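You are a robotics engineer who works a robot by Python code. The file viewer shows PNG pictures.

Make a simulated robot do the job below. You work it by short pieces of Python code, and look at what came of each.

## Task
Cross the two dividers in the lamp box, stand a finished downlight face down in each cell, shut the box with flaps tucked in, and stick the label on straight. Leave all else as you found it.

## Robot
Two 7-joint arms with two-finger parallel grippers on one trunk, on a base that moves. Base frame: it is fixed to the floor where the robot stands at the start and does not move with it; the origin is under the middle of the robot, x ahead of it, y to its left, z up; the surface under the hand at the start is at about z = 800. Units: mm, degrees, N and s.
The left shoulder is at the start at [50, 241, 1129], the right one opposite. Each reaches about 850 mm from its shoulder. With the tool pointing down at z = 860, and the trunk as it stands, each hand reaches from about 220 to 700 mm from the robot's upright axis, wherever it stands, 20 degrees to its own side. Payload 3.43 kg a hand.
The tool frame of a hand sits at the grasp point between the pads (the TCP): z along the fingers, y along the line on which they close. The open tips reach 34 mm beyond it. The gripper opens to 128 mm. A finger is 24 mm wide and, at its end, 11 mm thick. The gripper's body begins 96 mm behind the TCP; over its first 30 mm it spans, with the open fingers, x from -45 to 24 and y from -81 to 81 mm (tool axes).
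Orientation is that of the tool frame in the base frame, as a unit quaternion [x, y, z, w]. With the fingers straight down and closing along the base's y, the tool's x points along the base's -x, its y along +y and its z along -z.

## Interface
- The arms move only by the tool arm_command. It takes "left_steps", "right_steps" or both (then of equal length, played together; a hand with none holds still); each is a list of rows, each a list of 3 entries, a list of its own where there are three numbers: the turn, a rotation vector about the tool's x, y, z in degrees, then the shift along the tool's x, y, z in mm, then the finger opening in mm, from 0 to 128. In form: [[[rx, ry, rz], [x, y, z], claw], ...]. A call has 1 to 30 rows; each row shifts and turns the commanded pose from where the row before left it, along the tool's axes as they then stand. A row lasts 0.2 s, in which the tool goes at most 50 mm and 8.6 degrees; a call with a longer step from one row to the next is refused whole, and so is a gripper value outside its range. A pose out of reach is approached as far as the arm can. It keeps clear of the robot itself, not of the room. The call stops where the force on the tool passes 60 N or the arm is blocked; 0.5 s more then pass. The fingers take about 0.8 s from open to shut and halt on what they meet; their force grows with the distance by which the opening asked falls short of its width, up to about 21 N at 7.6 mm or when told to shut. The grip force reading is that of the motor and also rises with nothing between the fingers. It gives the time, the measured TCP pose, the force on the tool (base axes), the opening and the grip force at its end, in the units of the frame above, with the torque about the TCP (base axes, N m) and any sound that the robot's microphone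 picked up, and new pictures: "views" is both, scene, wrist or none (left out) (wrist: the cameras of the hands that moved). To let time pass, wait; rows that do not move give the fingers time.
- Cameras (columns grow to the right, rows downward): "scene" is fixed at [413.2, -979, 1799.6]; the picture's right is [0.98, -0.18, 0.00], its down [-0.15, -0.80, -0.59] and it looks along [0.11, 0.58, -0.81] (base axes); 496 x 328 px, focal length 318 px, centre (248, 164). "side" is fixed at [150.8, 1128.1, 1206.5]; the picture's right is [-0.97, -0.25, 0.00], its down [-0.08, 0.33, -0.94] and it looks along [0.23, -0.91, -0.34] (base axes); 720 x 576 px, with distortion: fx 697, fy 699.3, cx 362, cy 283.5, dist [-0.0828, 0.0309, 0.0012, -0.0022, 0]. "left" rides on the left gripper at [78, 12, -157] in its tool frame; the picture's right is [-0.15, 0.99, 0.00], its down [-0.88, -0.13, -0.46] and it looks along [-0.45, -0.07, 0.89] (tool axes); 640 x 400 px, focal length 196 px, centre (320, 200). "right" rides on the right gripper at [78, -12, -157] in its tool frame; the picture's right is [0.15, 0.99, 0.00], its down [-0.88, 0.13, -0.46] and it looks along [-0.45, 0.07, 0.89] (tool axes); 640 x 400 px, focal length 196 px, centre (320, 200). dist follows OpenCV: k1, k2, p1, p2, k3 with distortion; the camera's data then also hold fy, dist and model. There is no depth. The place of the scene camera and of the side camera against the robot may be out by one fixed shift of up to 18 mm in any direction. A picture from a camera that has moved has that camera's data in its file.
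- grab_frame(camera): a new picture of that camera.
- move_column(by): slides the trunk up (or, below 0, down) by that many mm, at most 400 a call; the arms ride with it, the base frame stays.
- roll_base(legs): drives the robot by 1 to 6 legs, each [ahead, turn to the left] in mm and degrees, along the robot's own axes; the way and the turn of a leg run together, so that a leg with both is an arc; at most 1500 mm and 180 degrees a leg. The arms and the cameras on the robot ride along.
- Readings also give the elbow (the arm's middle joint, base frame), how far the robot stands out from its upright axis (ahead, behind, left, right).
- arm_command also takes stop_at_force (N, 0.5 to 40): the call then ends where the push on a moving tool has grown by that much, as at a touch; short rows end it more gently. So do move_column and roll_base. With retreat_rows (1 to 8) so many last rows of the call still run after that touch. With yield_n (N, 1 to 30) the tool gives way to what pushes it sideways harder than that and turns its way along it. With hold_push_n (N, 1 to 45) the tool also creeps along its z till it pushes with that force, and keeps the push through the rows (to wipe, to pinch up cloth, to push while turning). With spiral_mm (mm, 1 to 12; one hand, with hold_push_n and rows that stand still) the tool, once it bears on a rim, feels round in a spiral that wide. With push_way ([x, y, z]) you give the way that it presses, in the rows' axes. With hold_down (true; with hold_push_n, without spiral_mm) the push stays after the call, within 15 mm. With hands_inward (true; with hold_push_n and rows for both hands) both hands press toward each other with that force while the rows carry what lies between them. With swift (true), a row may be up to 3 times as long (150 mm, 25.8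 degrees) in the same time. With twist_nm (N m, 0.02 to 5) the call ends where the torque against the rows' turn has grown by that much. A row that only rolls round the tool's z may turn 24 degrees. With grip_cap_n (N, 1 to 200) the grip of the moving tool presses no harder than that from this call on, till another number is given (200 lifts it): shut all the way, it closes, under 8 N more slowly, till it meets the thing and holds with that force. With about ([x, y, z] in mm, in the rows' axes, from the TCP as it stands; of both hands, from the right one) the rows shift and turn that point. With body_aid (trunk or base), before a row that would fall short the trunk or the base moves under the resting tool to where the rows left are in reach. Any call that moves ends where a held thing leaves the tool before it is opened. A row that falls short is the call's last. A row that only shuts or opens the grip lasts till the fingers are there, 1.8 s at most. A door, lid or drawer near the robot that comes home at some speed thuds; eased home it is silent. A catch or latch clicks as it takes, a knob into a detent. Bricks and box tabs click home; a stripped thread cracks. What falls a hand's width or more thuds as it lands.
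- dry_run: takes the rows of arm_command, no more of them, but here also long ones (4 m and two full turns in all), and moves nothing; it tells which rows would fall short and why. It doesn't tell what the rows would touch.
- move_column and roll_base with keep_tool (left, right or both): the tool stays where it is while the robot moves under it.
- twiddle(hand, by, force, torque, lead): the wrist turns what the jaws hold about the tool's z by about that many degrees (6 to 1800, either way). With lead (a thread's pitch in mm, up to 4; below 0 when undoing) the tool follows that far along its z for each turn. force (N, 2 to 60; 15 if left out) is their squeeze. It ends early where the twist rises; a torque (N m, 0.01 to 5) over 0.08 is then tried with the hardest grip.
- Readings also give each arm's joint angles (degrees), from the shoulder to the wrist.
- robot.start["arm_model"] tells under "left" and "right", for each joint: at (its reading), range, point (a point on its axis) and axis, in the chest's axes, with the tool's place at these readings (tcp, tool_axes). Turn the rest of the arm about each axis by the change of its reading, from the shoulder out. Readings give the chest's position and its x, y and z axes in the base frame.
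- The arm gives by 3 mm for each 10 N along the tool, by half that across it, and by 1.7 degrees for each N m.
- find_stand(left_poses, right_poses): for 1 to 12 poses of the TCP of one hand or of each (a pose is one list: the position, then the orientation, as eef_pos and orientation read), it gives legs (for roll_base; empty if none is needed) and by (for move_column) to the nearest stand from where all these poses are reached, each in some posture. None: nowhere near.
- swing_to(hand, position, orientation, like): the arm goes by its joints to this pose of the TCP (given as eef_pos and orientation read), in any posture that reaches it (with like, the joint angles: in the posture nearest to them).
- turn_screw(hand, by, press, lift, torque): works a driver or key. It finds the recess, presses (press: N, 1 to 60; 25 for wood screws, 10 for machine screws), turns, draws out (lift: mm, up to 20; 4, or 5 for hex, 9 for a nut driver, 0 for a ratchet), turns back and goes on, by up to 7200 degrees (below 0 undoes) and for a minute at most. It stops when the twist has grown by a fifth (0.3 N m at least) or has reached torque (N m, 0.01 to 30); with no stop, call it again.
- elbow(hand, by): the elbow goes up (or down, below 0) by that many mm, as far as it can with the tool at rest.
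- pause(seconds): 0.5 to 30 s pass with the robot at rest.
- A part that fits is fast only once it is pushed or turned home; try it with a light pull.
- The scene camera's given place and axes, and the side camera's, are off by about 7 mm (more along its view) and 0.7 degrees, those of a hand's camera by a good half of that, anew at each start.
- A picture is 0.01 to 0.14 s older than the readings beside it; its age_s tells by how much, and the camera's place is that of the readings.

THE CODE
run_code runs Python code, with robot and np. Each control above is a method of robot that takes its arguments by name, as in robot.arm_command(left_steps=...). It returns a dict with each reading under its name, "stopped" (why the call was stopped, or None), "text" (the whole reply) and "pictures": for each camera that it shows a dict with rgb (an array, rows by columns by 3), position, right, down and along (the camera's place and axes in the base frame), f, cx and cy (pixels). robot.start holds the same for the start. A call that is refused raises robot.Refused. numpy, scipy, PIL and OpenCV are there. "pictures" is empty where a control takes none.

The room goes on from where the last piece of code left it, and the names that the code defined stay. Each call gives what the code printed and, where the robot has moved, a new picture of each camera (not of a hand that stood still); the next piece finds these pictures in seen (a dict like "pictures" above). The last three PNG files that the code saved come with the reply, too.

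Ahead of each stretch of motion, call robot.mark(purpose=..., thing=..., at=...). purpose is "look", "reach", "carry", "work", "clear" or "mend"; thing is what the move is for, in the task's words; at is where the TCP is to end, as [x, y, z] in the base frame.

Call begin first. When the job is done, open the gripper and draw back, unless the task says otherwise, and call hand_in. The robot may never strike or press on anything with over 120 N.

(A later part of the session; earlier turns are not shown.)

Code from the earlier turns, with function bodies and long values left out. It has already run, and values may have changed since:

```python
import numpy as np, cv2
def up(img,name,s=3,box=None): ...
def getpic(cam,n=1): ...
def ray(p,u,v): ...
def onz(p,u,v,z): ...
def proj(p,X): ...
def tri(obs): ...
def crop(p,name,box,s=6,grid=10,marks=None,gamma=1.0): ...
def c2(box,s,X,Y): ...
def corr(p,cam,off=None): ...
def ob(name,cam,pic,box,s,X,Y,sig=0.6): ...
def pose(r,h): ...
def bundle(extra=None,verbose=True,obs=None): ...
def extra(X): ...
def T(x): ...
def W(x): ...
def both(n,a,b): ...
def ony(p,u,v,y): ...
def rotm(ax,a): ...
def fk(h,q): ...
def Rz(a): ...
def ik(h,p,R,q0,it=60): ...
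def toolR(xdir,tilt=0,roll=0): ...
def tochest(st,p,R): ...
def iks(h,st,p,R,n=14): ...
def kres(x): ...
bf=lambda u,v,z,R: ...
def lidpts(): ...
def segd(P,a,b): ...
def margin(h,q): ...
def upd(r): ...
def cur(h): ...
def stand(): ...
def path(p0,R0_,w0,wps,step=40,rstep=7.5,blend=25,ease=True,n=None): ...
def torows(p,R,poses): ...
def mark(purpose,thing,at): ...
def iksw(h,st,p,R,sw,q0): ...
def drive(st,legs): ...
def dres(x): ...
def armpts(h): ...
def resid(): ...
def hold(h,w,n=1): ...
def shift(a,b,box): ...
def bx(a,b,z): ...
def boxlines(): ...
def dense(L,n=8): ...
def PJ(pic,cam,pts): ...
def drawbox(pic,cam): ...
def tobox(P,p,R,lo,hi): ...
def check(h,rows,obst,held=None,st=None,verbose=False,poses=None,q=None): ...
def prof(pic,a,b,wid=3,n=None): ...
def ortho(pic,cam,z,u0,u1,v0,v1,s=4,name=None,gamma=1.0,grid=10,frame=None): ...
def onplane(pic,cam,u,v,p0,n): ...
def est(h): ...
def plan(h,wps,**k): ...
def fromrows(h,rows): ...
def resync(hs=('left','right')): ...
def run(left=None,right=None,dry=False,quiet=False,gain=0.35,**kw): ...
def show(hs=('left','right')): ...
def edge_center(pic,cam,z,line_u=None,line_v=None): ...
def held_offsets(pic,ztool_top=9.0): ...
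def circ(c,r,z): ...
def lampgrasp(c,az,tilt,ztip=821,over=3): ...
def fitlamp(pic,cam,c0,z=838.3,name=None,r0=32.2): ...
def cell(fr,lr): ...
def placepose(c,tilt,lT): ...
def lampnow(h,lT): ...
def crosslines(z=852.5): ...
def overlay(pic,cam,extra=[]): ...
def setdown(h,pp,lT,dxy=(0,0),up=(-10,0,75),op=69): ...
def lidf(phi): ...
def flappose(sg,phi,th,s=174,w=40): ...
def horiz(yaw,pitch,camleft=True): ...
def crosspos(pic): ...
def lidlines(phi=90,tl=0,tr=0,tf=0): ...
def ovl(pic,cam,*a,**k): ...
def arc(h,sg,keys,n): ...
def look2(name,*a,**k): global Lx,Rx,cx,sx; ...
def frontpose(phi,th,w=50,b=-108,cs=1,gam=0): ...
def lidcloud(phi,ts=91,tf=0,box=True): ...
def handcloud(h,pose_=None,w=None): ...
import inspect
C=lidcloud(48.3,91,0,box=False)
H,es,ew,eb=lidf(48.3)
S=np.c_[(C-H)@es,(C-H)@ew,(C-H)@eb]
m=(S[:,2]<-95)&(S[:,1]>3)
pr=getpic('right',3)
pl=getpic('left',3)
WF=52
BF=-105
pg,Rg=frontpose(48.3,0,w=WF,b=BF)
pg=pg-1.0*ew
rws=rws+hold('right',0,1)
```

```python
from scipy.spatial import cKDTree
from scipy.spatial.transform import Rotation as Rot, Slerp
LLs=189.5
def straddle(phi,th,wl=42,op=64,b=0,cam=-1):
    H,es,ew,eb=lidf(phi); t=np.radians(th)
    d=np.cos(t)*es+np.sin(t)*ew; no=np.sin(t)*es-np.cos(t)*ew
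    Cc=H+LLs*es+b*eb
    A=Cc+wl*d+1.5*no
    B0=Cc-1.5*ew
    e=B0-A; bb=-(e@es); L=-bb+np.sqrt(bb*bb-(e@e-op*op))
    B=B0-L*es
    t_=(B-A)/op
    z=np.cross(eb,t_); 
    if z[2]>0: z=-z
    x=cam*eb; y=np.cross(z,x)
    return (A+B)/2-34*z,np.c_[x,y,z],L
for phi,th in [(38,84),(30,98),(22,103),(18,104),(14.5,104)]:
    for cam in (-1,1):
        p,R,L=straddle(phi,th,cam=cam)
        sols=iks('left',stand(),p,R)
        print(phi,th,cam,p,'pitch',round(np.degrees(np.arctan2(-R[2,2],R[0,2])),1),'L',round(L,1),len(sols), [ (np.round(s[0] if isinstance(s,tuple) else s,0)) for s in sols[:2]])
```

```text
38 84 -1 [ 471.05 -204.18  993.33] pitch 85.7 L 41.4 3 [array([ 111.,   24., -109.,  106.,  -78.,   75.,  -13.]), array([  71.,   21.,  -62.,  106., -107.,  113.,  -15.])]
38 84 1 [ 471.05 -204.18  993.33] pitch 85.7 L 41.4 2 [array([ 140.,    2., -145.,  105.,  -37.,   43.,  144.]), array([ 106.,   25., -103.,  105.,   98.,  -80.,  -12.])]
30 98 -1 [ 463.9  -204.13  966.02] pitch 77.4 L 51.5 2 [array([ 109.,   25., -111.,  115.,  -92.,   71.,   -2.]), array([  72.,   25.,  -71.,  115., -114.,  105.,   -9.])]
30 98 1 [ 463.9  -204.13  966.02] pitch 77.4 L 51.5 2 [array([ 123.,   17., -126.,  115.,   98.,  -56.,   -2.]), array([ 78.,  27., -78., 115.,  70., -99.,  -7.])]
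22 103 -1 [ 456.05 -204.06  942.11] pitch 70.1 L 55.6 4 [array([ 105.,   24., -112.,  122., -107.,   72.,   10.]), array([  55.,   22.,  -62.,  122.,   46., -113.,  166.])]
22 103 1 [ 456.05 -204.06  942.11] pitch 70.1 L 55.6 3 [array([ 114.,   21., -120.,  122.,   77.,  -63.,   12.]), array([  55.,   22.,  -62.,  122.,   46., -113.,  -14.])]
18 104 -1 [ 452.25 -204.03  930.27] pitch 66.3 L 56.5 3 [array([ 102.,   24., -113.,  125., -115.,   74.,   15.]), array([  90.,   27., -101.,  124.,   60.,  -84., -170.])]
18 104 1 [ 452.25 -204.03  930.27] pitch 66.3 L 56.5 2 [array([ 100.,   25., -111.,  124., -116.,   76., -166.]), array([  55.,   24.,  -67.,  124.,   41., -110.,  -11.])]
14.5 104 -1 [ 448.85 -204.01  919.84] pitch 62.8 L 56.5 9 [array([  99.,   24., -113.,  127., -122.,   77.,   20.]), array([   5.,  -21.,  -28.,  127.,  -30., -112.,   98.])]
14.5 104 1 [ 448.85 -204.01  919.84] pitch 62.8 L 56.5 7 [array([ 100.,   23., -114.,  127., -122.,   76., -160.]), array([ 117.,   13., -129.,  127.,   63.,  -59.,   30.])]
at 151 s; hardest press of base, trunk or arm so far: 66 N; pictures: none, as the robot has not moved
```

```python
from scipy.interpolate import PchipInterpolator as PI
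def sm(x): x=np.clip(x,0,1); return x*x*(3-2*x)
def trap(x,a=0.2):
    x=np.clip(x,0,1); v=1/(1-a)
    return np.where(x<a,v*x*x/(2*a),np.where(x>1-a,1-v*(1-x)**2/(2*a),v*(x-a/2)))
def rpose(phi,th):
    p,R=frontpose(phi,th,w=WF,b=BF); return p-1.0*R[:,1],R
H,es,ew,eb=lidf(48.3)
pL,RL=est('left')[:2]
PH1,TH1=38,84
ps,Rs,_=straddle(PH1,TH1)
ppre=ps-42*Rs[:,2]
N=22
tk=[1,4,6,10,15,19,22]
pk=np.array([pL,pL+42*es,pL+55*es+28*eb,pL+70*es+40*eb+[8,0,8],ppre+[-8,85,22],ppre+[-2,18,14],ppre])
fp=PI(tk,pk)
sl=Slerp([0,1],Rot.from_matrix([RL,Rs]))
PL=[];PR=[];LS=[]
for i in range(1,N+1):
    a=float(trap((i-5)/16.0,0.15))
    w=18 if i<6 else 18+(64-18)*float(sm((i-9)/9))
    PL.append((fp(i),sl(a).as_matrix(),w))
    c=float(trap((i-5)/14.0,0.2))
    phi=48.3+(PH1-48.3)*c; th=TH1*c
    LS.append((phi,th)); PR.append((*rpose(phi,th),0))
rl=torows(*est('left')[:2],PL); rr=torows(*est('right')[:2],PR)
for i in range(N):
    hc=handcloud('left',PL[i][:2],PL[i][2]); lc=lidcloud(LS[i][0],91,LS[i][1]); rc=handcloud('right',PR[i][:2],3)
    print(i+1,np.round(LS[i],1),PL[i][0].round(0),'w%.0f'%PL[i][2],'lid %.1f'%cKDTree(lc).query(hc)[0].min(),'hand %.0f'%cKDTree(rc).query(hc)[0].min(),
      'L rot %.1f d %.1f'%(np.linalg.norm(rl[i][0]),np.linalg.norm(rl[i][1])),'R rot %.1f d %.1f'%(np.linalg.norm(rr[i][0]),np.linalg.norm(rr[i][1])))
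run(left=rl,right=rr,dry=True)
check('left',rl,lidcloud(38,91,84),verbose=True)
check('right',rr,lidcloud(38,91,84),verbose=True)
```

```text
1 [48.3  0. ] [ 476. -103.  972.] w18 lid 7.9 hand 99 L rot 0.0 d 0.0 R rot 0.1 d 0.3
2 [48.3  0. ] [ 465. -103.  985.] w18 lid 7.9 hand 104 L rot 0.0 d 17.2 R rot 0.0 d 0.0
3 [48.3  0. ] [ 455. -103.  996.] w18 lid 8.4 hand 109 L rot 0.0 d 14.2 R rot 0.0 d 0.0
4 [48.3  0. ] [ 448. -103. 1004.] w18 lid 12.0 hand 114 L rot 0.0 d 10.6 R rot 0.0 d 0.0
5 [48.3  0. ] [ 443.  -90. 1009.] w18 lid 15.8 hand 129 L rot 0.0 d 14.8 R rot 0.0 d 0.0
6 [48.1  1.3] [ 440.  -75. 1013.] w18 lid 20.7 hand 146 L rot 1.5 d 16.2 R rot 1.5 d 1.9
7 [47.6  5.4] [ 439.  -70. 1018.] w18 lid 20.9 hand 153 L rot 4.5 d 6.9 R rot 4.5 d 5.7
8 [46.8 12. ] [ 438.  -66. 1023.] w18 lid 15.1 hand 160 L rot 7.0 d 6.1 R rot 7.5 d 9.4
9 [45.9 19.5] [ 438.  -64. 1028.] w18 lid 13.6 hand 166 L rot 7.2 d 5.4 R rot 8.4 d 10.6
10 [45. 27.] [ 438.  -63. 1033.] w20 lid 11.6 hand 173 L rot 7.2 d 4.9 R rot 8.4 d 10.5
11 [44.1 34.5] [ 440.  -66. 1038.] w24 lid 5.3 hand 173 L rot 7.2 d 7.0 R rot 8.4 d 10.4
12 [43.2 42. ] [ 445.  -76. 1045.] w30 lid 8.4 hand 162 L rot 7.2 d 12.6 R rot 8.4 d 10.2
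13 [42.2 49.5] [ 451.  -90. 1051.] w37 lid 18.4 hand 147 L rot 7.2 d 15.9 R rot 8.4 d 10.0
14 [41.3 57. ] [ 456. -105. 1055.] w45 lid 30.2 hand 133 L rot 7.2 d 16.7 R rot 8.4 d 9.8
15 [40.4 64.5] [ 460. -119. 1057.] w52 lid 35.2 hand 122 L rot 7.2 d 15.1 R rot 8.4 d 9.5
16 [39.5 72. ] [ 462. -136. 1056.] w58 lid 39.6 hand 110 L rot 7.2 d 16.6 R rot 8.4 d 9.3
17 [38.7 78.6] [ 464. -155. 1055.] w62 lid 42.1 hand 98 L rot 7.2 d 19.6 R rot 7.5 d 7.9
18 [38.2 82.7] [ 465. -173. 1052.] w64 lid 42.5 hand 88 L rot 7.2 d 18.5 R rot 4.5 d 4.7
19 [38. 84.] [ 466. -186. 1049.] w64 lid 42.3 hand 82 L rot 7.0 d 13.1 R rot 1.5 d 1.5
20 [38. 84.] [ 467. -194. 1046.] w64 lid 40.2 hand 77 L rot 4.5 d 9.0 R rot 0.0 d 0.0
21 [38. 84.] [ 467. -201. 1041.] w64 lid 36.7 hand 71 L rot 1.5 d 8.1 R rot 0.0 d 0.0
22 [38. 84.] [ 468. -204. 1035.] w64 lid 32.6 hand 65 L rot 0.0 d 6.5 R rot 0.0 d 0.0
dry 22 left hand would fall short: row 3, 4, 5, 6 (row 3: joint 4 at its end (1 is at the shoulder); short by 11.0 mm and 0.0 degrees; another posture of the arm reaches the last pose; with body_aid the robot looks for a place from which the rows are in reach)
0 [ 476. -103.  972.] [  92.   50. -105.  141. -142.   83.   99.] [ 303.  193. 1200.]
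1 [ 465. -103.  985.] [  94.   51. -104.  142. -140.   85.  100.] [ 301.  195. 1206.]
2 [ 455. -103.  996.] [  95.   51. -103.  142. -138.   87.  100.] [ 299.  197. 1212.]
3 [ 448. -103. 1004.] [  96.   51. -102.  142. -136.   88.  101.] [ 297.  198. 1216.]
4 [ 443.  -90. 1009.] [  97.   56. -101.  142. -135.   87.   99.] [ 280.  212. 1218.]
5 [ 440.  -75. 1013.] [  99.   61. -101.  142. -133.   84.   94.] [ 254.  230. 1219.]
6 [ 439.  -70. 1018.] [ 101.   64. -101.  142. -129.   81.   86.] [ 239.  238. 1222.]
7 [ 438.  -66. 1023.] [ 103.   67. -100.  142. -123.   78.   75.] [ 226.  245. 1225.]
8 [ 438.  -64. 1028.] [ 105.   69. -100.  142. -117.   76.   64.] [ 217.  248. 1228.]
9 [ 438.  -63. 1033.] [ 107.   69.  -99.  142. -111.   75.   54.] [ 214.  249. 1232.]
10 [ 440.  -66. 1038.] [ 108.   68.  -98.  142. -105.   75.   45.] [ 219.  246. 1238.]
11 [ 445.  -76. 1045.] [ 110.   64.  -97.  138. -100.   75.   37.] [ 233.  238. 1246.]
12 [ 451.  -90. 1051.] [110.  60. -97. 134. -95.  76.  29.] [ 252.  226. 1256.]
13 [ 456. -105. 1055.] [111.  55. -96. 129. -91.  77.  22.] [ 271.  210. 1264.]
14 [ 460. -119. 1057.] [111.  51. -96. 125. -88.  79.  16.] [ 289.  194. 1271.]
15 [ 462. -136. 1056.] [111.  46. -96. 121. -85.  80.  10.] [ 307.  175. 1277.]
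16 [ 464. -155. 1055.] [110.  40. -96. 117. -83.  82.   4.] [ 325.  153. 1282.]
17 [ 465. -173. 1052.] [110.  35. -96. 113. -81.  83.  -2.] [ 341.  129. 1285.]
18 [ 466. -186. 1049.] [109.  31. -96. 109. -79.  85.  -8.] [ 353.  109. 1286.]
19 [ 467. -194. 1046.] [108.  28. -96. 106. -78.  87. -12.] [ 360.   96. 1285.]
20 [ 467. -201. 1041.] [108.  26. -96. 105. -78.  87. -13.] [ 364.   88. 1283.]
21 [ 468. -204. 1035.] [107.  26. -97. 105. -79.  86. -13.] [ 366.   85. 1281.]
{'upper': (308, 21), 'elbow': (295, 21), 'fore': (175, 0), 'wrist': (102, 0), 'body': (83, 0), 'back': (83, 0), 'cam': (127, 0), 'fing': (0, 0), 'ikerr': (-65, 5), 'jm': (2, 1)}
0 [ 461. -309. 1050.] [ 68.  57. -90. 107.   1.  39.  26.] [ 268. -764. 1129.]
1 [ 461. -309. 1050.] [ 68.  57. -90. 107.   1.  39.  26.] [ 268. -764. 1129.]
2 [ 461. -309. 1050.] [ 68.  57. -90. 107.   1.  39.  26.] [ 268. -764. 1129.]
3 [ 461. -309. 1050.] [ 68.  57. -90. 107.   1.  39.  26.] [ 268. -764. 1129.]
4 [ 461. -309. 1050.] [ 68.  57. -90. 107.   1.  39.  26.] [ 268. -764. 1129.]
5 [ 459. -309. 1049.] [ 68.  57. -90. 107.   0.  39.  24.] [ 267. -765. 1127.]
6 [ 455. -309. 1045.] [ 66.  57. -89. 108.  -0.  39.  20.] [ 264. -766. 1124.]
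7 [ 449. -309. 1038.] [ 63.  58. -87. 109.  -2.  38.  12.] [ 260. -767. 1117.]
8 [ 442. -309. 1030.] [ 60.  58. -85. 109.  -4.  38.   4.] [ 254. -767. 1109.]
9 [ 437. -309. 1020.] [ 57.  58. -83. 109.  -5.  38.  -5.] [ 250. -767. 1100.]
10 [ 433. -309. 1011.] [ 54.  58. -81. 109.  -7.  38. -13.] [ 245. -767. 1092.]
11 [ 430. -309. 1001.] [ 51.  57. -79. 109.  -9.  39. -22.] [ 241. -765. 1084.]
12 [ 428. -309.  991.] [ 48.  57. -77. 108. -11.  39. -30.] [ 238. -763. 1075.]
13 [ 428. -309.  981.] [ 45.  56. -75. 107. -12.  40. -39.] [ 235. -761. 1066.]
14 [ 428. -309.  972.] [ 42.  55. -73. 105. -14.  41. -47.] [ 232. -757. 1058.]
15 [ 430. -309.  963.] [ 40.  54. -71. 104. -16.  42. -55.] [ 230. -754. 1049.]
16 [ 432. -309.  955.] [ 38.  52. -69. 102. -18.  43. -62.] [ 228. -750. 1042.]
17 [ 434. -309.  951.] [ 37.  52. -68. 101. -19.  44. -66.] [ 227. -747. 1038.]
18 [ 434. -309.  949.] [ 37.  52. -68. 101. -19.  44. -67.] [ 227. -746. 1036.]
19 [ 434. -309.  949.] [ 37.  52. -68. 101. -19.  44. -67.] [ 227. -746. 1036.]
20 [ 434. -309.  949.] [ 37.  52. -68. 101. -19.  44. -67.] [ 227. -746. 1036.]
21 [ 434. -309.  949.] [ 37.  52. -68. 101. -19.  44. -67.] [ 227. -746. 1036.]
{'upper': (406, 21), 'elbow': (427, 18), 'fore': (193, 21), 'wrist': (120, 18), 'body': (87, 16), 'back': (92, 21), 'cam': (142, 0), 'fing': (0, 15), 'ikerr': (0, 21), 'jm': (35, 10)}
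at 151 s; hardest press of base, trunk or arm so far: 66 N; pictures: scene, side
```

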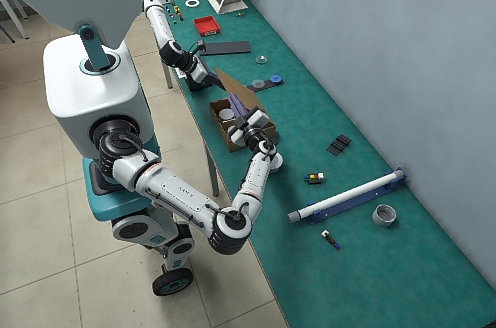

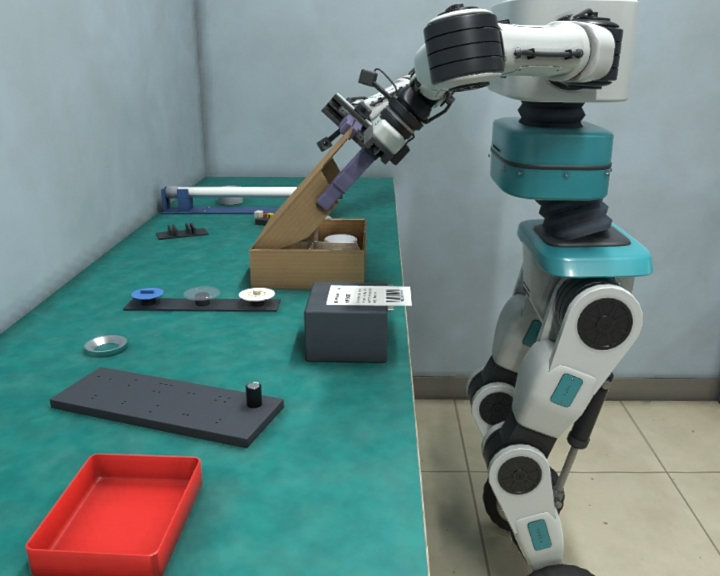

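```python
P0=np.degrees(np.arctan2(-RL[2,2],RL[0,2])); P1=np.degrees(np.arctan2(-Rs[2,2],Rs[0,2])); print(P0,P1)
N=22
tk=[1,2,4,6,10,15,19,22]
pk=np.array([pL,pL+9*es,pL+40*es,pL+52*es+28*eb,pL+62*es+50*eb+[14,0,12],ppre+[-6,95,20],ppre+[-2,20,13],ppre])
fp=PI(tk,pk)
fP=PI([1,2,4,6,10,16,22],[P0,P0+4,P0+15,P0+22,P0+31,P1-1,P1])
def Rleft(P,rho): return Rot.from_rotvec(np.radians(P-P0)*eb).as_matrix()@RL@Rot.from_rotvec([0,0,np.radians(rho)]).as_matrix()
dR=Rot.from_matrix(Rs@Rleft(P1,90).T).as_rotvec(); print(np.degrees(dR))
PL=[];PR=[];LS=[]
for i in range(1,N+1):
    a=float(trap((i-6)/15.0,0.15))
    w=18 if i<6 else 18+(64-18)*float(sm((i-10)/9))
    PL.append((fp(i),Rot.from_rotvec(dR*a).as_matrix()@Rleft(float(fP(i)),90*a),w))
    c=float(trap((i-5)/14.0,0.2))
    phi=48.3+(PH1-48.3)*c; th=TH1*c
    LS.append((phi,th)); PR.append((*rpose(phi,th),0))
rl=torows(*est('left')[:2],PL); rr=torows(*est('right')[:2],PR)
for i in range(N):
    hc=handcloud('left',PL[i][:2],PL[i][2]); lc=lidcloud(LS[i][0],91,LS[i][1]); rc=handcloud('right',PR[i][:2],3)
    print(i+1,np.round(LS[i],1),PL[i][0].round(0),'w%.0f'%PL[i][2],'lid %.1f'%cKDTree(lc).query(hc)[0].min(),'hand %.0f'%cKDTree(rc).query(hc)[0].min(),
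      'L rot %.1f d %.1f'%(np.linalg.norm(rl[i][0]),np.linalg.norm(rl[i][1])),'R rot %.1f d %.1f'%(np.linalg.norm(rr[i][0]),np.linalg.norm(rr[i][1])))
run(left=rl,right=rr,dry=True)
check('left',rl,lidcloud(38,91,84),verbose=True)
```

```text
47.858716669122444 85.65130418807503
[ 0.13  0.   -2.47]
1 [48.3  0. ] [ 476. -103.  972.] w18 lid 7.9 hand 99 L rot 0.0 d 0.0 R rot 0.1 d 0.3
2 [48.3  0. ] [ 470. -103.  979.] w18 lid 7.8 hand 101 L rot 4.0 d 9.0 R rot 0.0 d 0.0
3 [48.3  0. ] [ 459. -103.  991.] w18 lid 8.3 hand 104 L rot 5.6 d 16.1 R rot 0.0 d 0.0
4 [48.3  0. ] [ 450. -103. 1002.] w18 lid 11.5 hand 109 L rot 5.4 d 14.9 R rot 0.0 d 0.0
5 [48.3  0. ] [ 444.  -91. 1007.] w18 lid 15.3 hand 121 L rot 3.9 d 14.0 R rot 0.0 d 0.0
6 [48.1  1.3] [ 442.  -75. 1011.] w18 lid 14.8 hand 136 L rot 3.1 d 16.8 R rot 1.5 d 1.9
7 [47.6  5.4] [ 443.  -67. 1016.] w18 lid 14.8 hand 144 L rot 3.2 d 9.4 R rot 4.5 d 5.7
8 [46.8 12. ] [ 444.  -60. 1021.] w18 lid 19.6 hand 151 L rot 5.4 d 8.8 R rot 7.5 d 9.4
9 [45.9 19.5] [ 447.  -55. 1026.] w18 lid 23.7 hand 158 L rot 7.5 d 7.4 R rot 8.4 d 10.6
10 [45. 27.] [ 449.  -53. 1031.] w18 lid 24.8 hand 166 L rot 7.4 d 5.8 R rot 8.4 d 10.5
11 [44.1 34.5] [ 452.  -56. 1036.] w20 lid 20.6 hand 171 L rot 7.4 d 7.2 R rot 8.4 d 10.4
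12 [43.2 42. ] [ 455.  -66. 1043.] w24 lid 12.7 hand 176 L rot 7.4 d 11.8 R rot 8.4 d 10.2
13 [42.2 49.5] [ 457.  -79. 1049.] w30 lid 20.7 hand 164 L rot 7.3 d 14.9 R rot 8.4 d 10.0
14 [41.3 57. ] [ 460.  -94. 1053.] w37 lid 29.5 hand 149 L rot 7.3 d 16.0 R rot 8.4 d 9.8
15 [40.4 64.5] [ 462. -109. 1055.] w45 lid 31.8 hand 136 L rot 7.3 d 15.2 R rot 8.4 d 9.5
16 [39.5 72. ] [ 463. -127. 1055.] w52 lid 33.4 hand 122 L rot 7.3 d 18.0 R rot 8.4 d 9.3
17 [38.7 78.6] [ 464. -149. 1053.] w58 lid 37.1 hand 106 L rot 7.3 d 22.0 R rot 7.5 d 7.9
18 [38.2 82.7] [ 465. -170. 1051.] w62 lid 39.8 hand 92 L rot 7.3 d 20.9 R rot 4.5 d 4.7
19 [38. 84.] [ 466. -184. 1048.] w64 lid 40.7 hand 84 L rot 7.2 d 14.7 R rot 1.5 d 1.5
20 [38. 84.] [ 467. -193. 1045.] w64 lid 39.3 hand 78 L rot 4.8 d 9.7 R rot 0.0 d 0.0
21 [38. 84.] [ 467. -200. 1040.] w64 lid 36.3 hand 71 L rot 1.6 d 8.5 R rot 0.0 d 0.0
22 [38. 84.] [ 468. -204. 1035.] w64 lid 32.6 hand 65 L rot 0.0 d 6.4 R rot 0.0 d 0.0
dry 22 every row is in reach
0 [ 476. -103.  972.] [  92.   50. -105.  141. -142.   83.   99.] [ 303.  193. 1200.]
1 [ 470. -103.  979.] [  94.   50. -103.  140. -134.   83.   97.] [ 302.  194. 1209.]
2 [ 459. -103.  991.] [  98.   51. -100.  139. -123.   83.   93.] [ 300.  195. 1222.]
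3 [ 450. -103. 1002.] [ 100.   51.  -97.  137. -112.   84.   90.] [ 299.  195. 1233.]
4 [ 444.  -91. 1007.] [ 101.   53.  -96.  136. -106.   84.   86.] [ 288.  203. 1236.]
5 [ 442.  -75. 1011.] [ 102.   56.  -95.  134. -101.   84.   80.] [ 275.  214. 1236.]
6 [ 443.  -67. 1016.] [103.  57. -95. 132. -97.  85.  75.] [ 270.  217. 1238.]
7 [ 444.  -60. 1021.] [104.  58. -94. 129. -94.  86.  67.] [ 268.  218. 1240.]
8 [ 447.  -55. 1026.] [105.  57. -94. 127. -91.  87.  57.] [ 267.  218. 1242.]
9 [ 449.  -53. 1031.] [105.  57. -94. 125. -89.  88.  48.] [ 269.  216. 1244.]
10 [ 452.  -56. 1036.] [105.  55. -93. 122. -87.  89.  40.] [ 275.  211. 1248.]
11 [ 455.  -66. 1043.] [106.  53. -93. 120. -85.  90.  33.] [ 285.  203. 1252.]
12 [ 457.  -79. 1049.] [106.  50. -92. 118. -83.  91.  27.] [ 297.  191. 1257.]
13 [ 460.  -94. 1053.] [106.  46. -92. 116. -82.  92.  21.] [ 309.  179. 1260.]
14 [ 462. -109. 1055.] [106.  43. -91. 114. -81.  92.  15.] [ 320.  166. 1263.]
15 [ 463. -127. 1055.] [105.  40. -91. 112. -81.  92.  10.] [ 331.  152. 1264.]
16 [ 464. -149. 1053.] [105.  36. -91. 110. -81.  92.   4.] [ 344.  134. 1265.]
17 [ 465. -170. 1051.] [104.  32. -90. 108. -81.  92.  -1.] [ 354.  117. 1265.]
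18 [ 466. -184. 1048.] [104.  30. -90. 107. -81.  92.  -7.] [ 362.  104. 1264.]
19 [ 467. -193. 1045.] [103.  28. -90. 106. -81.  92. -11.] [ 366.   96. 1262.]
20 [ 467. -200. 1040.] [103.  27. -90. 105. -82.  91. -12.] [ 369.   89. 1260.]
21 [ 468. -204. 1035.] [102.  26. -91. 105. -82.  91. -12.] [ 371.   86. 1258.]
{'upper': (292, 21), 'elbow': (276, 21), 'fore': (175, 0), 'wrist': (102, 0), 'body': (83, 0), 'back': (83, 0), 'cam': (127, 0), 'fing': (0, 0), 'ikerr': (0, 21), 'jm': (3, 0)}
at 151 s; hardest press of base, trunk or arm so far: 66 N; pictures: scene, side
```

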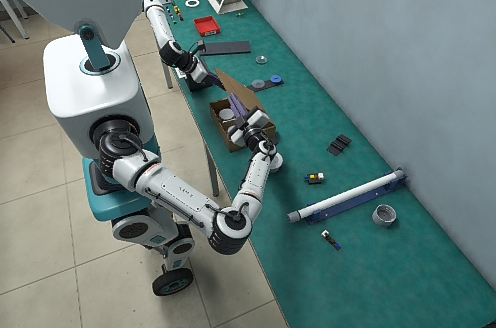

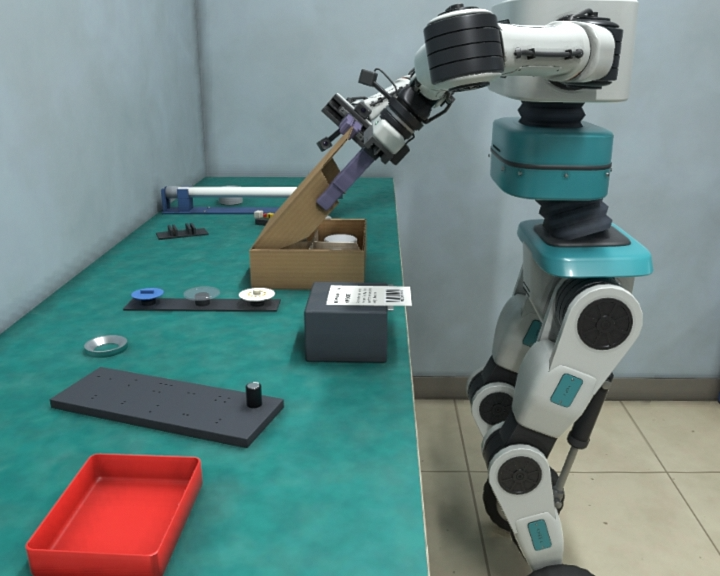

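```python
pe,Re=est('right')[:2]
for i in range(5): PR[i]=(pe,Re,0)
rr=torows(pe,Re,PR)
rl[0]=[[0,0,0],[0,0,0],18]; rr[0]=[[0,0,0],[0,0,0],0]
mark('work','front flap of the box',PR[-1][0])
r=run(left=rl,right=rr)
look2('',38,91,91,84)
```

```text
left off plan [ 0.55 -0.58 -1.61] [-0.05  0.22  0.01]
right off plan [ 0.17 -0.1  -0.66] [0.28 0.05 0.25]
t 155.9 stopped: None stand [  42.4 -274.6    0.4 1197.6]
left p [ 468.41 -204.74 1033.6 ] z [0.075, -0.005, -0.997] x [-0.008, -1.0, 0.004] w 64.5 gf 0.0 F [-0.4  0.5 -0.6] M [0.01, 0.0, 0.02] q [101.1, 26.1, -89.9, 104.8, -83.2, 91.2, -12.1] el [ 372.32   84.31 1254.6 ]
right p [ 434.48 -309.    948.8 ] z [0.005, 1.0, 0.004] x [0.698, -0.006, 0.716] w 2.4 gf 8.8 F [-2.89 -2.31  1.7 ] M [-0.03, 0.08, 0.18] q [37.4, 51.4, -68.5, 100.1, -18.3, 44.4, -68.0] el [ 228.89 -744.39 1037.6 ]
at 156 s; hardest press of base, trunk or arm so far: 66 N; pictures: scene, right, left, side, a.png, b.png
```

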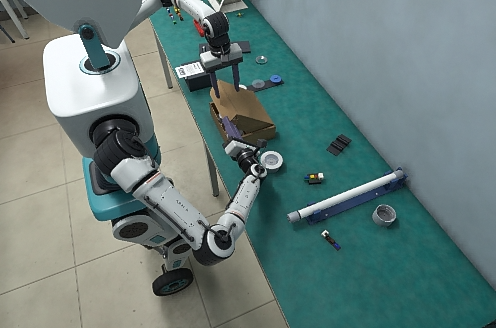

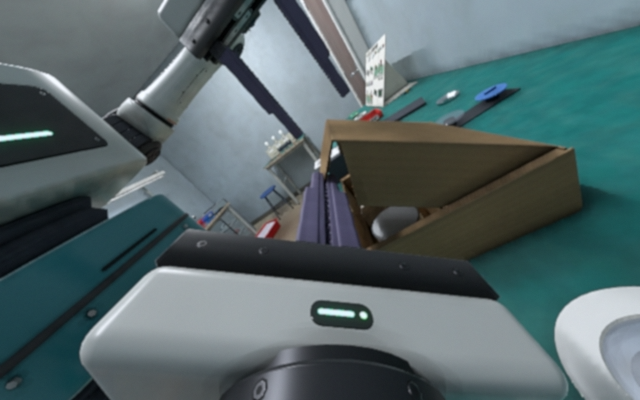

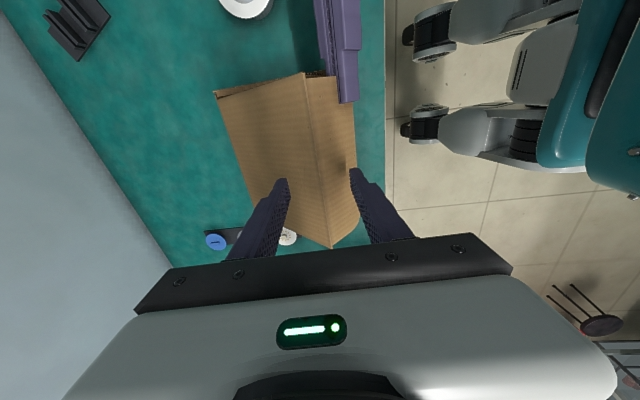

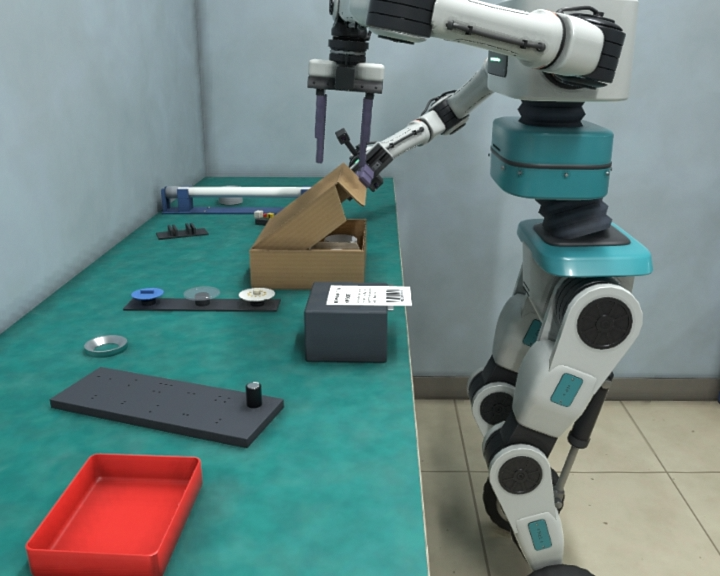

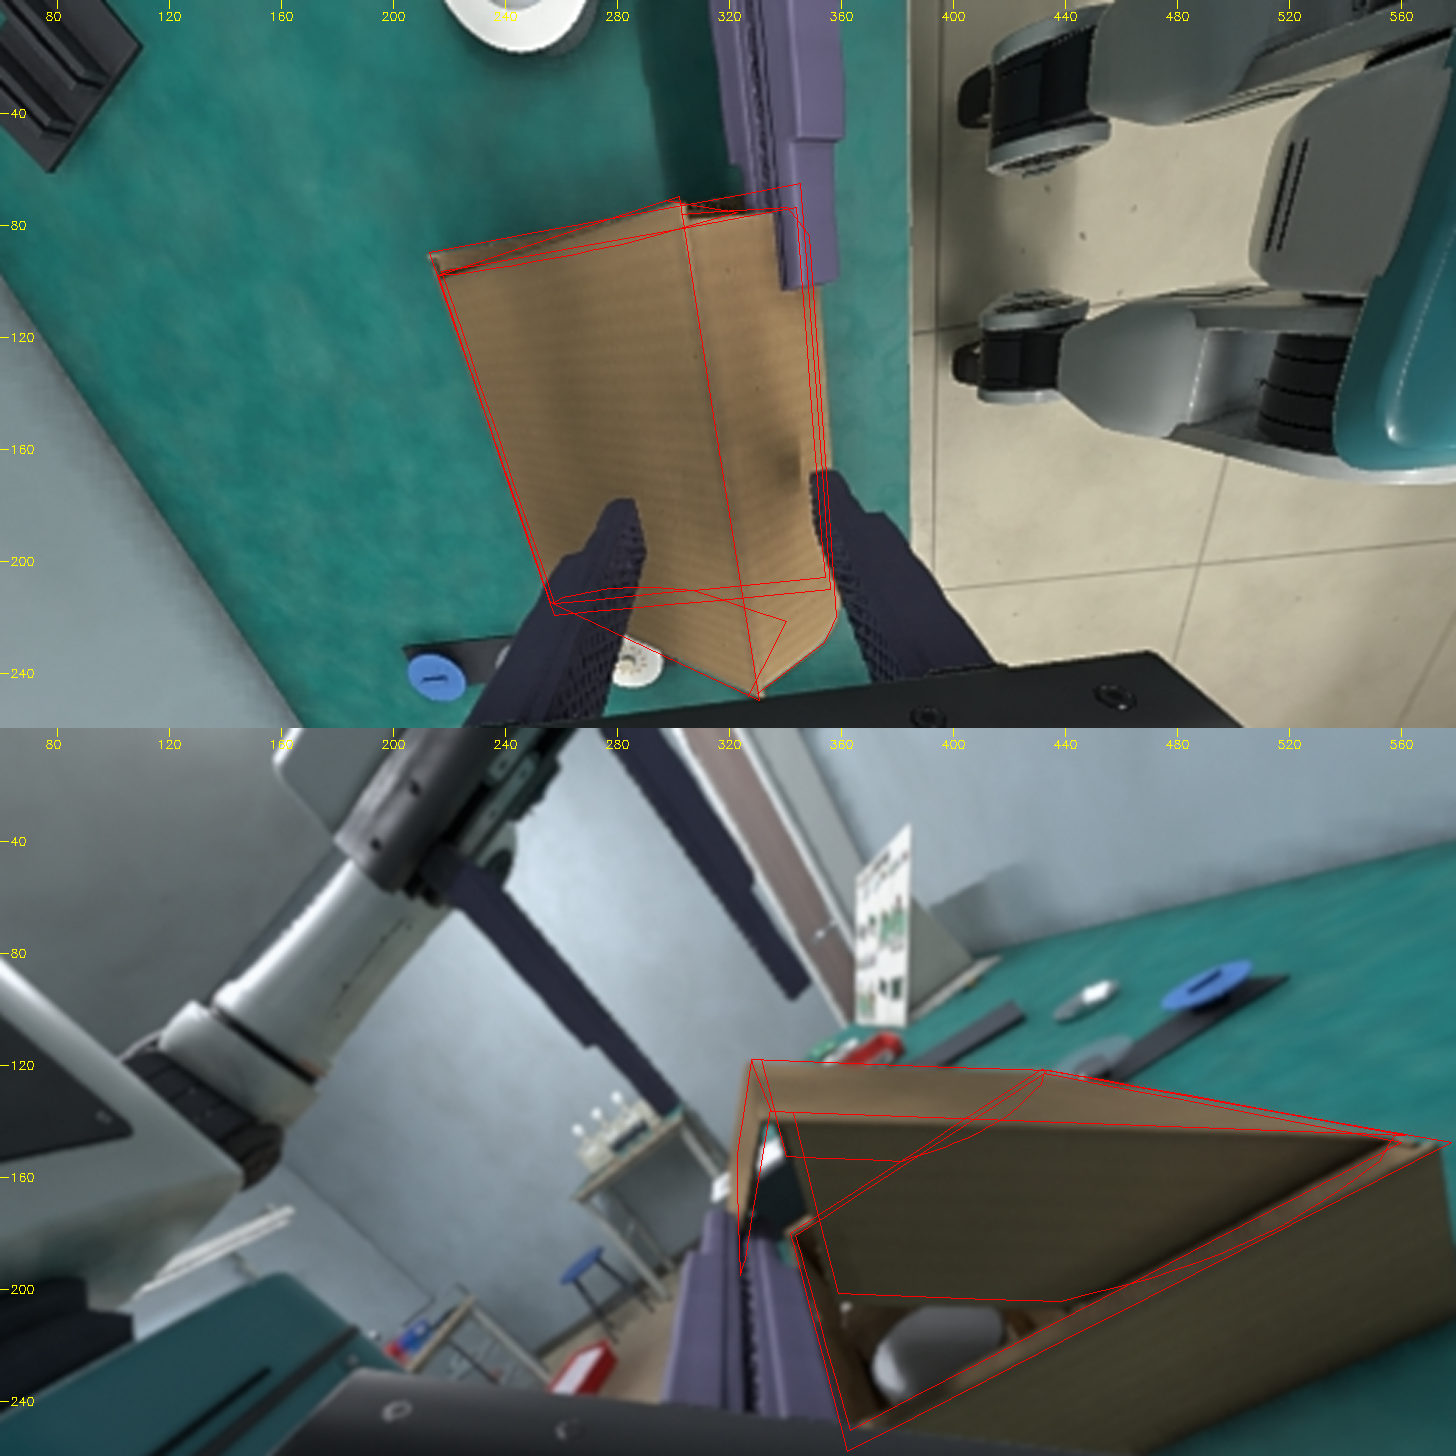

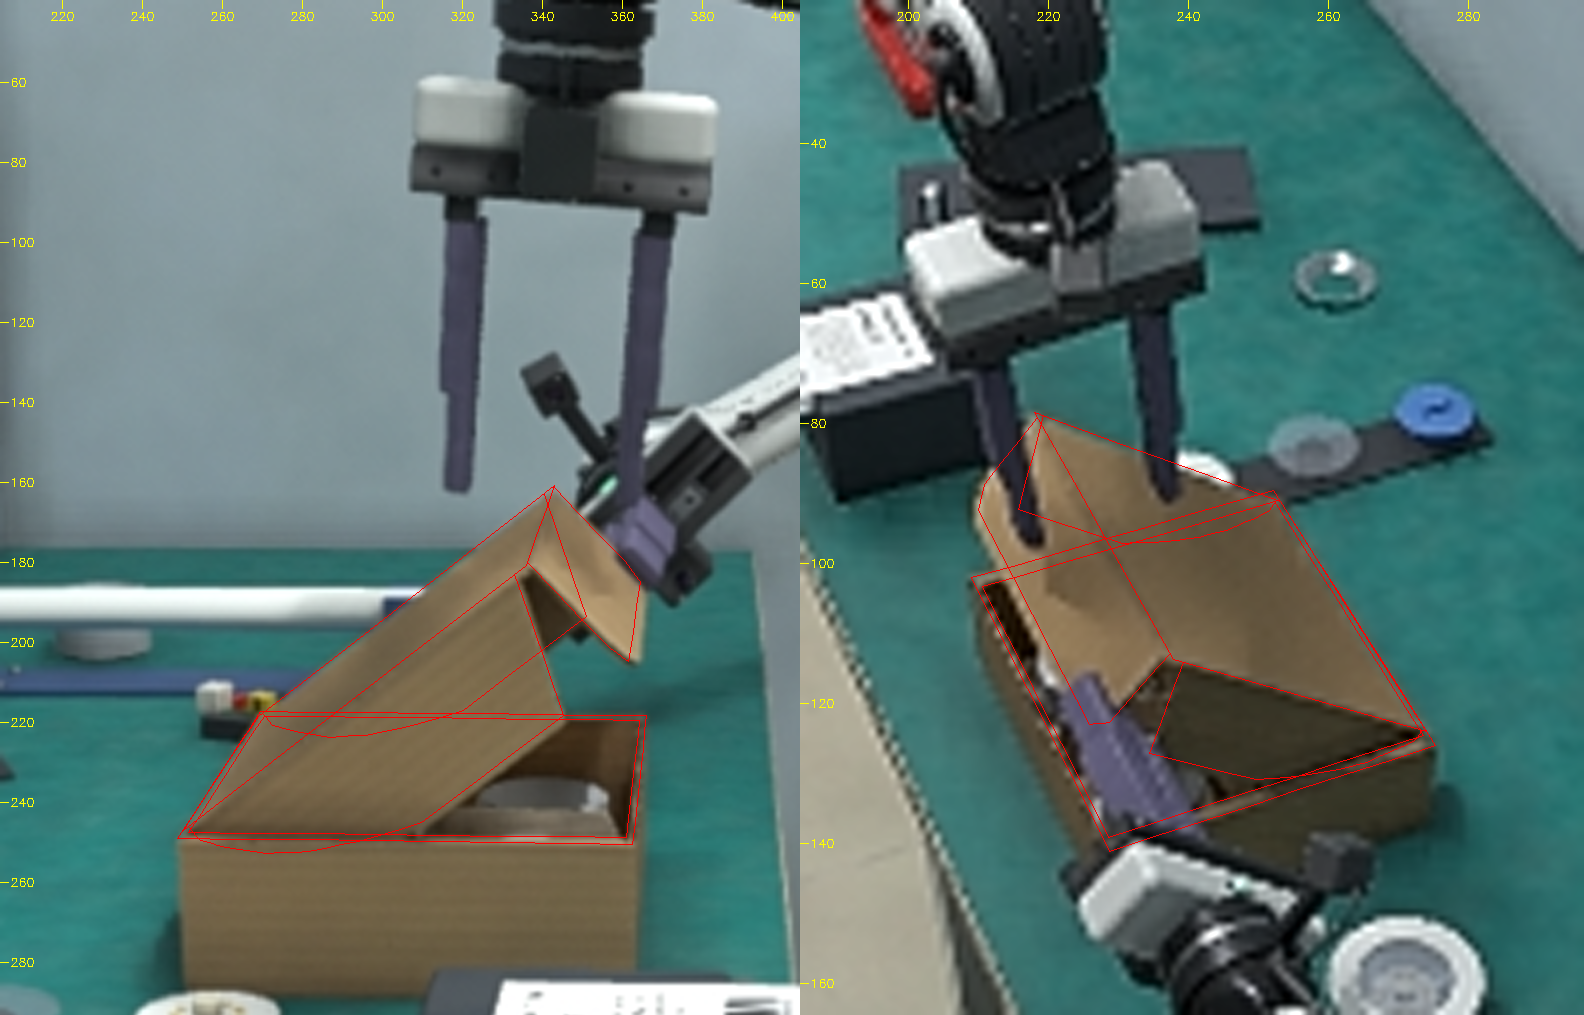

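```python
ps,Rs,_=straddle(38,84)
rl=plan('left',[(ps,Rs,64)],step=18)
mark('reach','front edge of the lid',ps)
pe,Re=est('right')[:2]
ro=plan('right',[(pe-58*Re[:,2],Re,12)],step=24)
ro=[[a,b,12] for a,b,c in ro]
Z=lambda w:[[0,0,0],[0,0,0],w]
L_=rl+[Z(64)]+[Z(64)]*len(ro)
R_=[Z(0)]*len(rl)+[Z(11)]+[[a,b,11] for a,b,c in ro]
for a,b in zip(L_,R_): print(np.round(a[1],1),a[2],'|',np.round(b[1],1),b[2])
r=run(left=L_,right=R_)
look2('',38,91,91,84)
```

```text
[-0.1  0.   8.3] 64.0 | [0 0 0] 0
[-0.1  0.1 16.6] 64.0 | [0 0 0] 0
[-0.1  0.  11.6] 64.0 | [0 0 0] 0
[-0.  0.  5.] 64.0 | [0 0 0] 0
[0 0 0] 64 | [0 0 0] 11
[0 0 0] 64 | [-0.   0.  -8.3] 11
[0 0 0] 64 | [  0.    0.  -16.6] 11
[0 0 0] 64 | [  0.   -0.  -16.6] 11
[0 0 0] 64 | [ -0.    0.  -11.6] 11
[0 0 0] 64 | [-0.  0. -5.] 11
left off plan [-0.68  1.25 -0.63] [-0.37  0.19  0.01]
right off plan [-1.05  0.94  0.36] [-0.05  0.11  0.02]
t 158.9 stopped: None stand [  42.3 -274.6    0.4 1197.6]
left p [ 470.37 -202.93  992.7 ] z [0.069, -0.004, -0.998] x [-0.008, -1.0, 0.003] w 65.1 gf 1.2 F [-2.86 -0.37  2.7 ] M [-0.04, 0.14, 0.03] q [97.0, 26.3, -92.7, 105.4, -87.7, 87.7, -11.8] el [ 375.45   86.77 1232.  ]
right p [ 432.92 -365.99  949.5 ] z [0.009, 1.0, 0.002] x [0.696, -0.008, 0.718] w 11.3 gf 0.0 F [-0.9  0.1  0.6] M [-0.02, 0.01, 0.0] q [34.7, 58.0, -65.2, 98.5, -15.6, 52.4, -70.2] el [ 203.98 -767.61 1053.6 ]
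at 159 s; hardest press of base, trunk or arm so far: 66 N; pictures: scene, right, left, side, a.png, b.png
```

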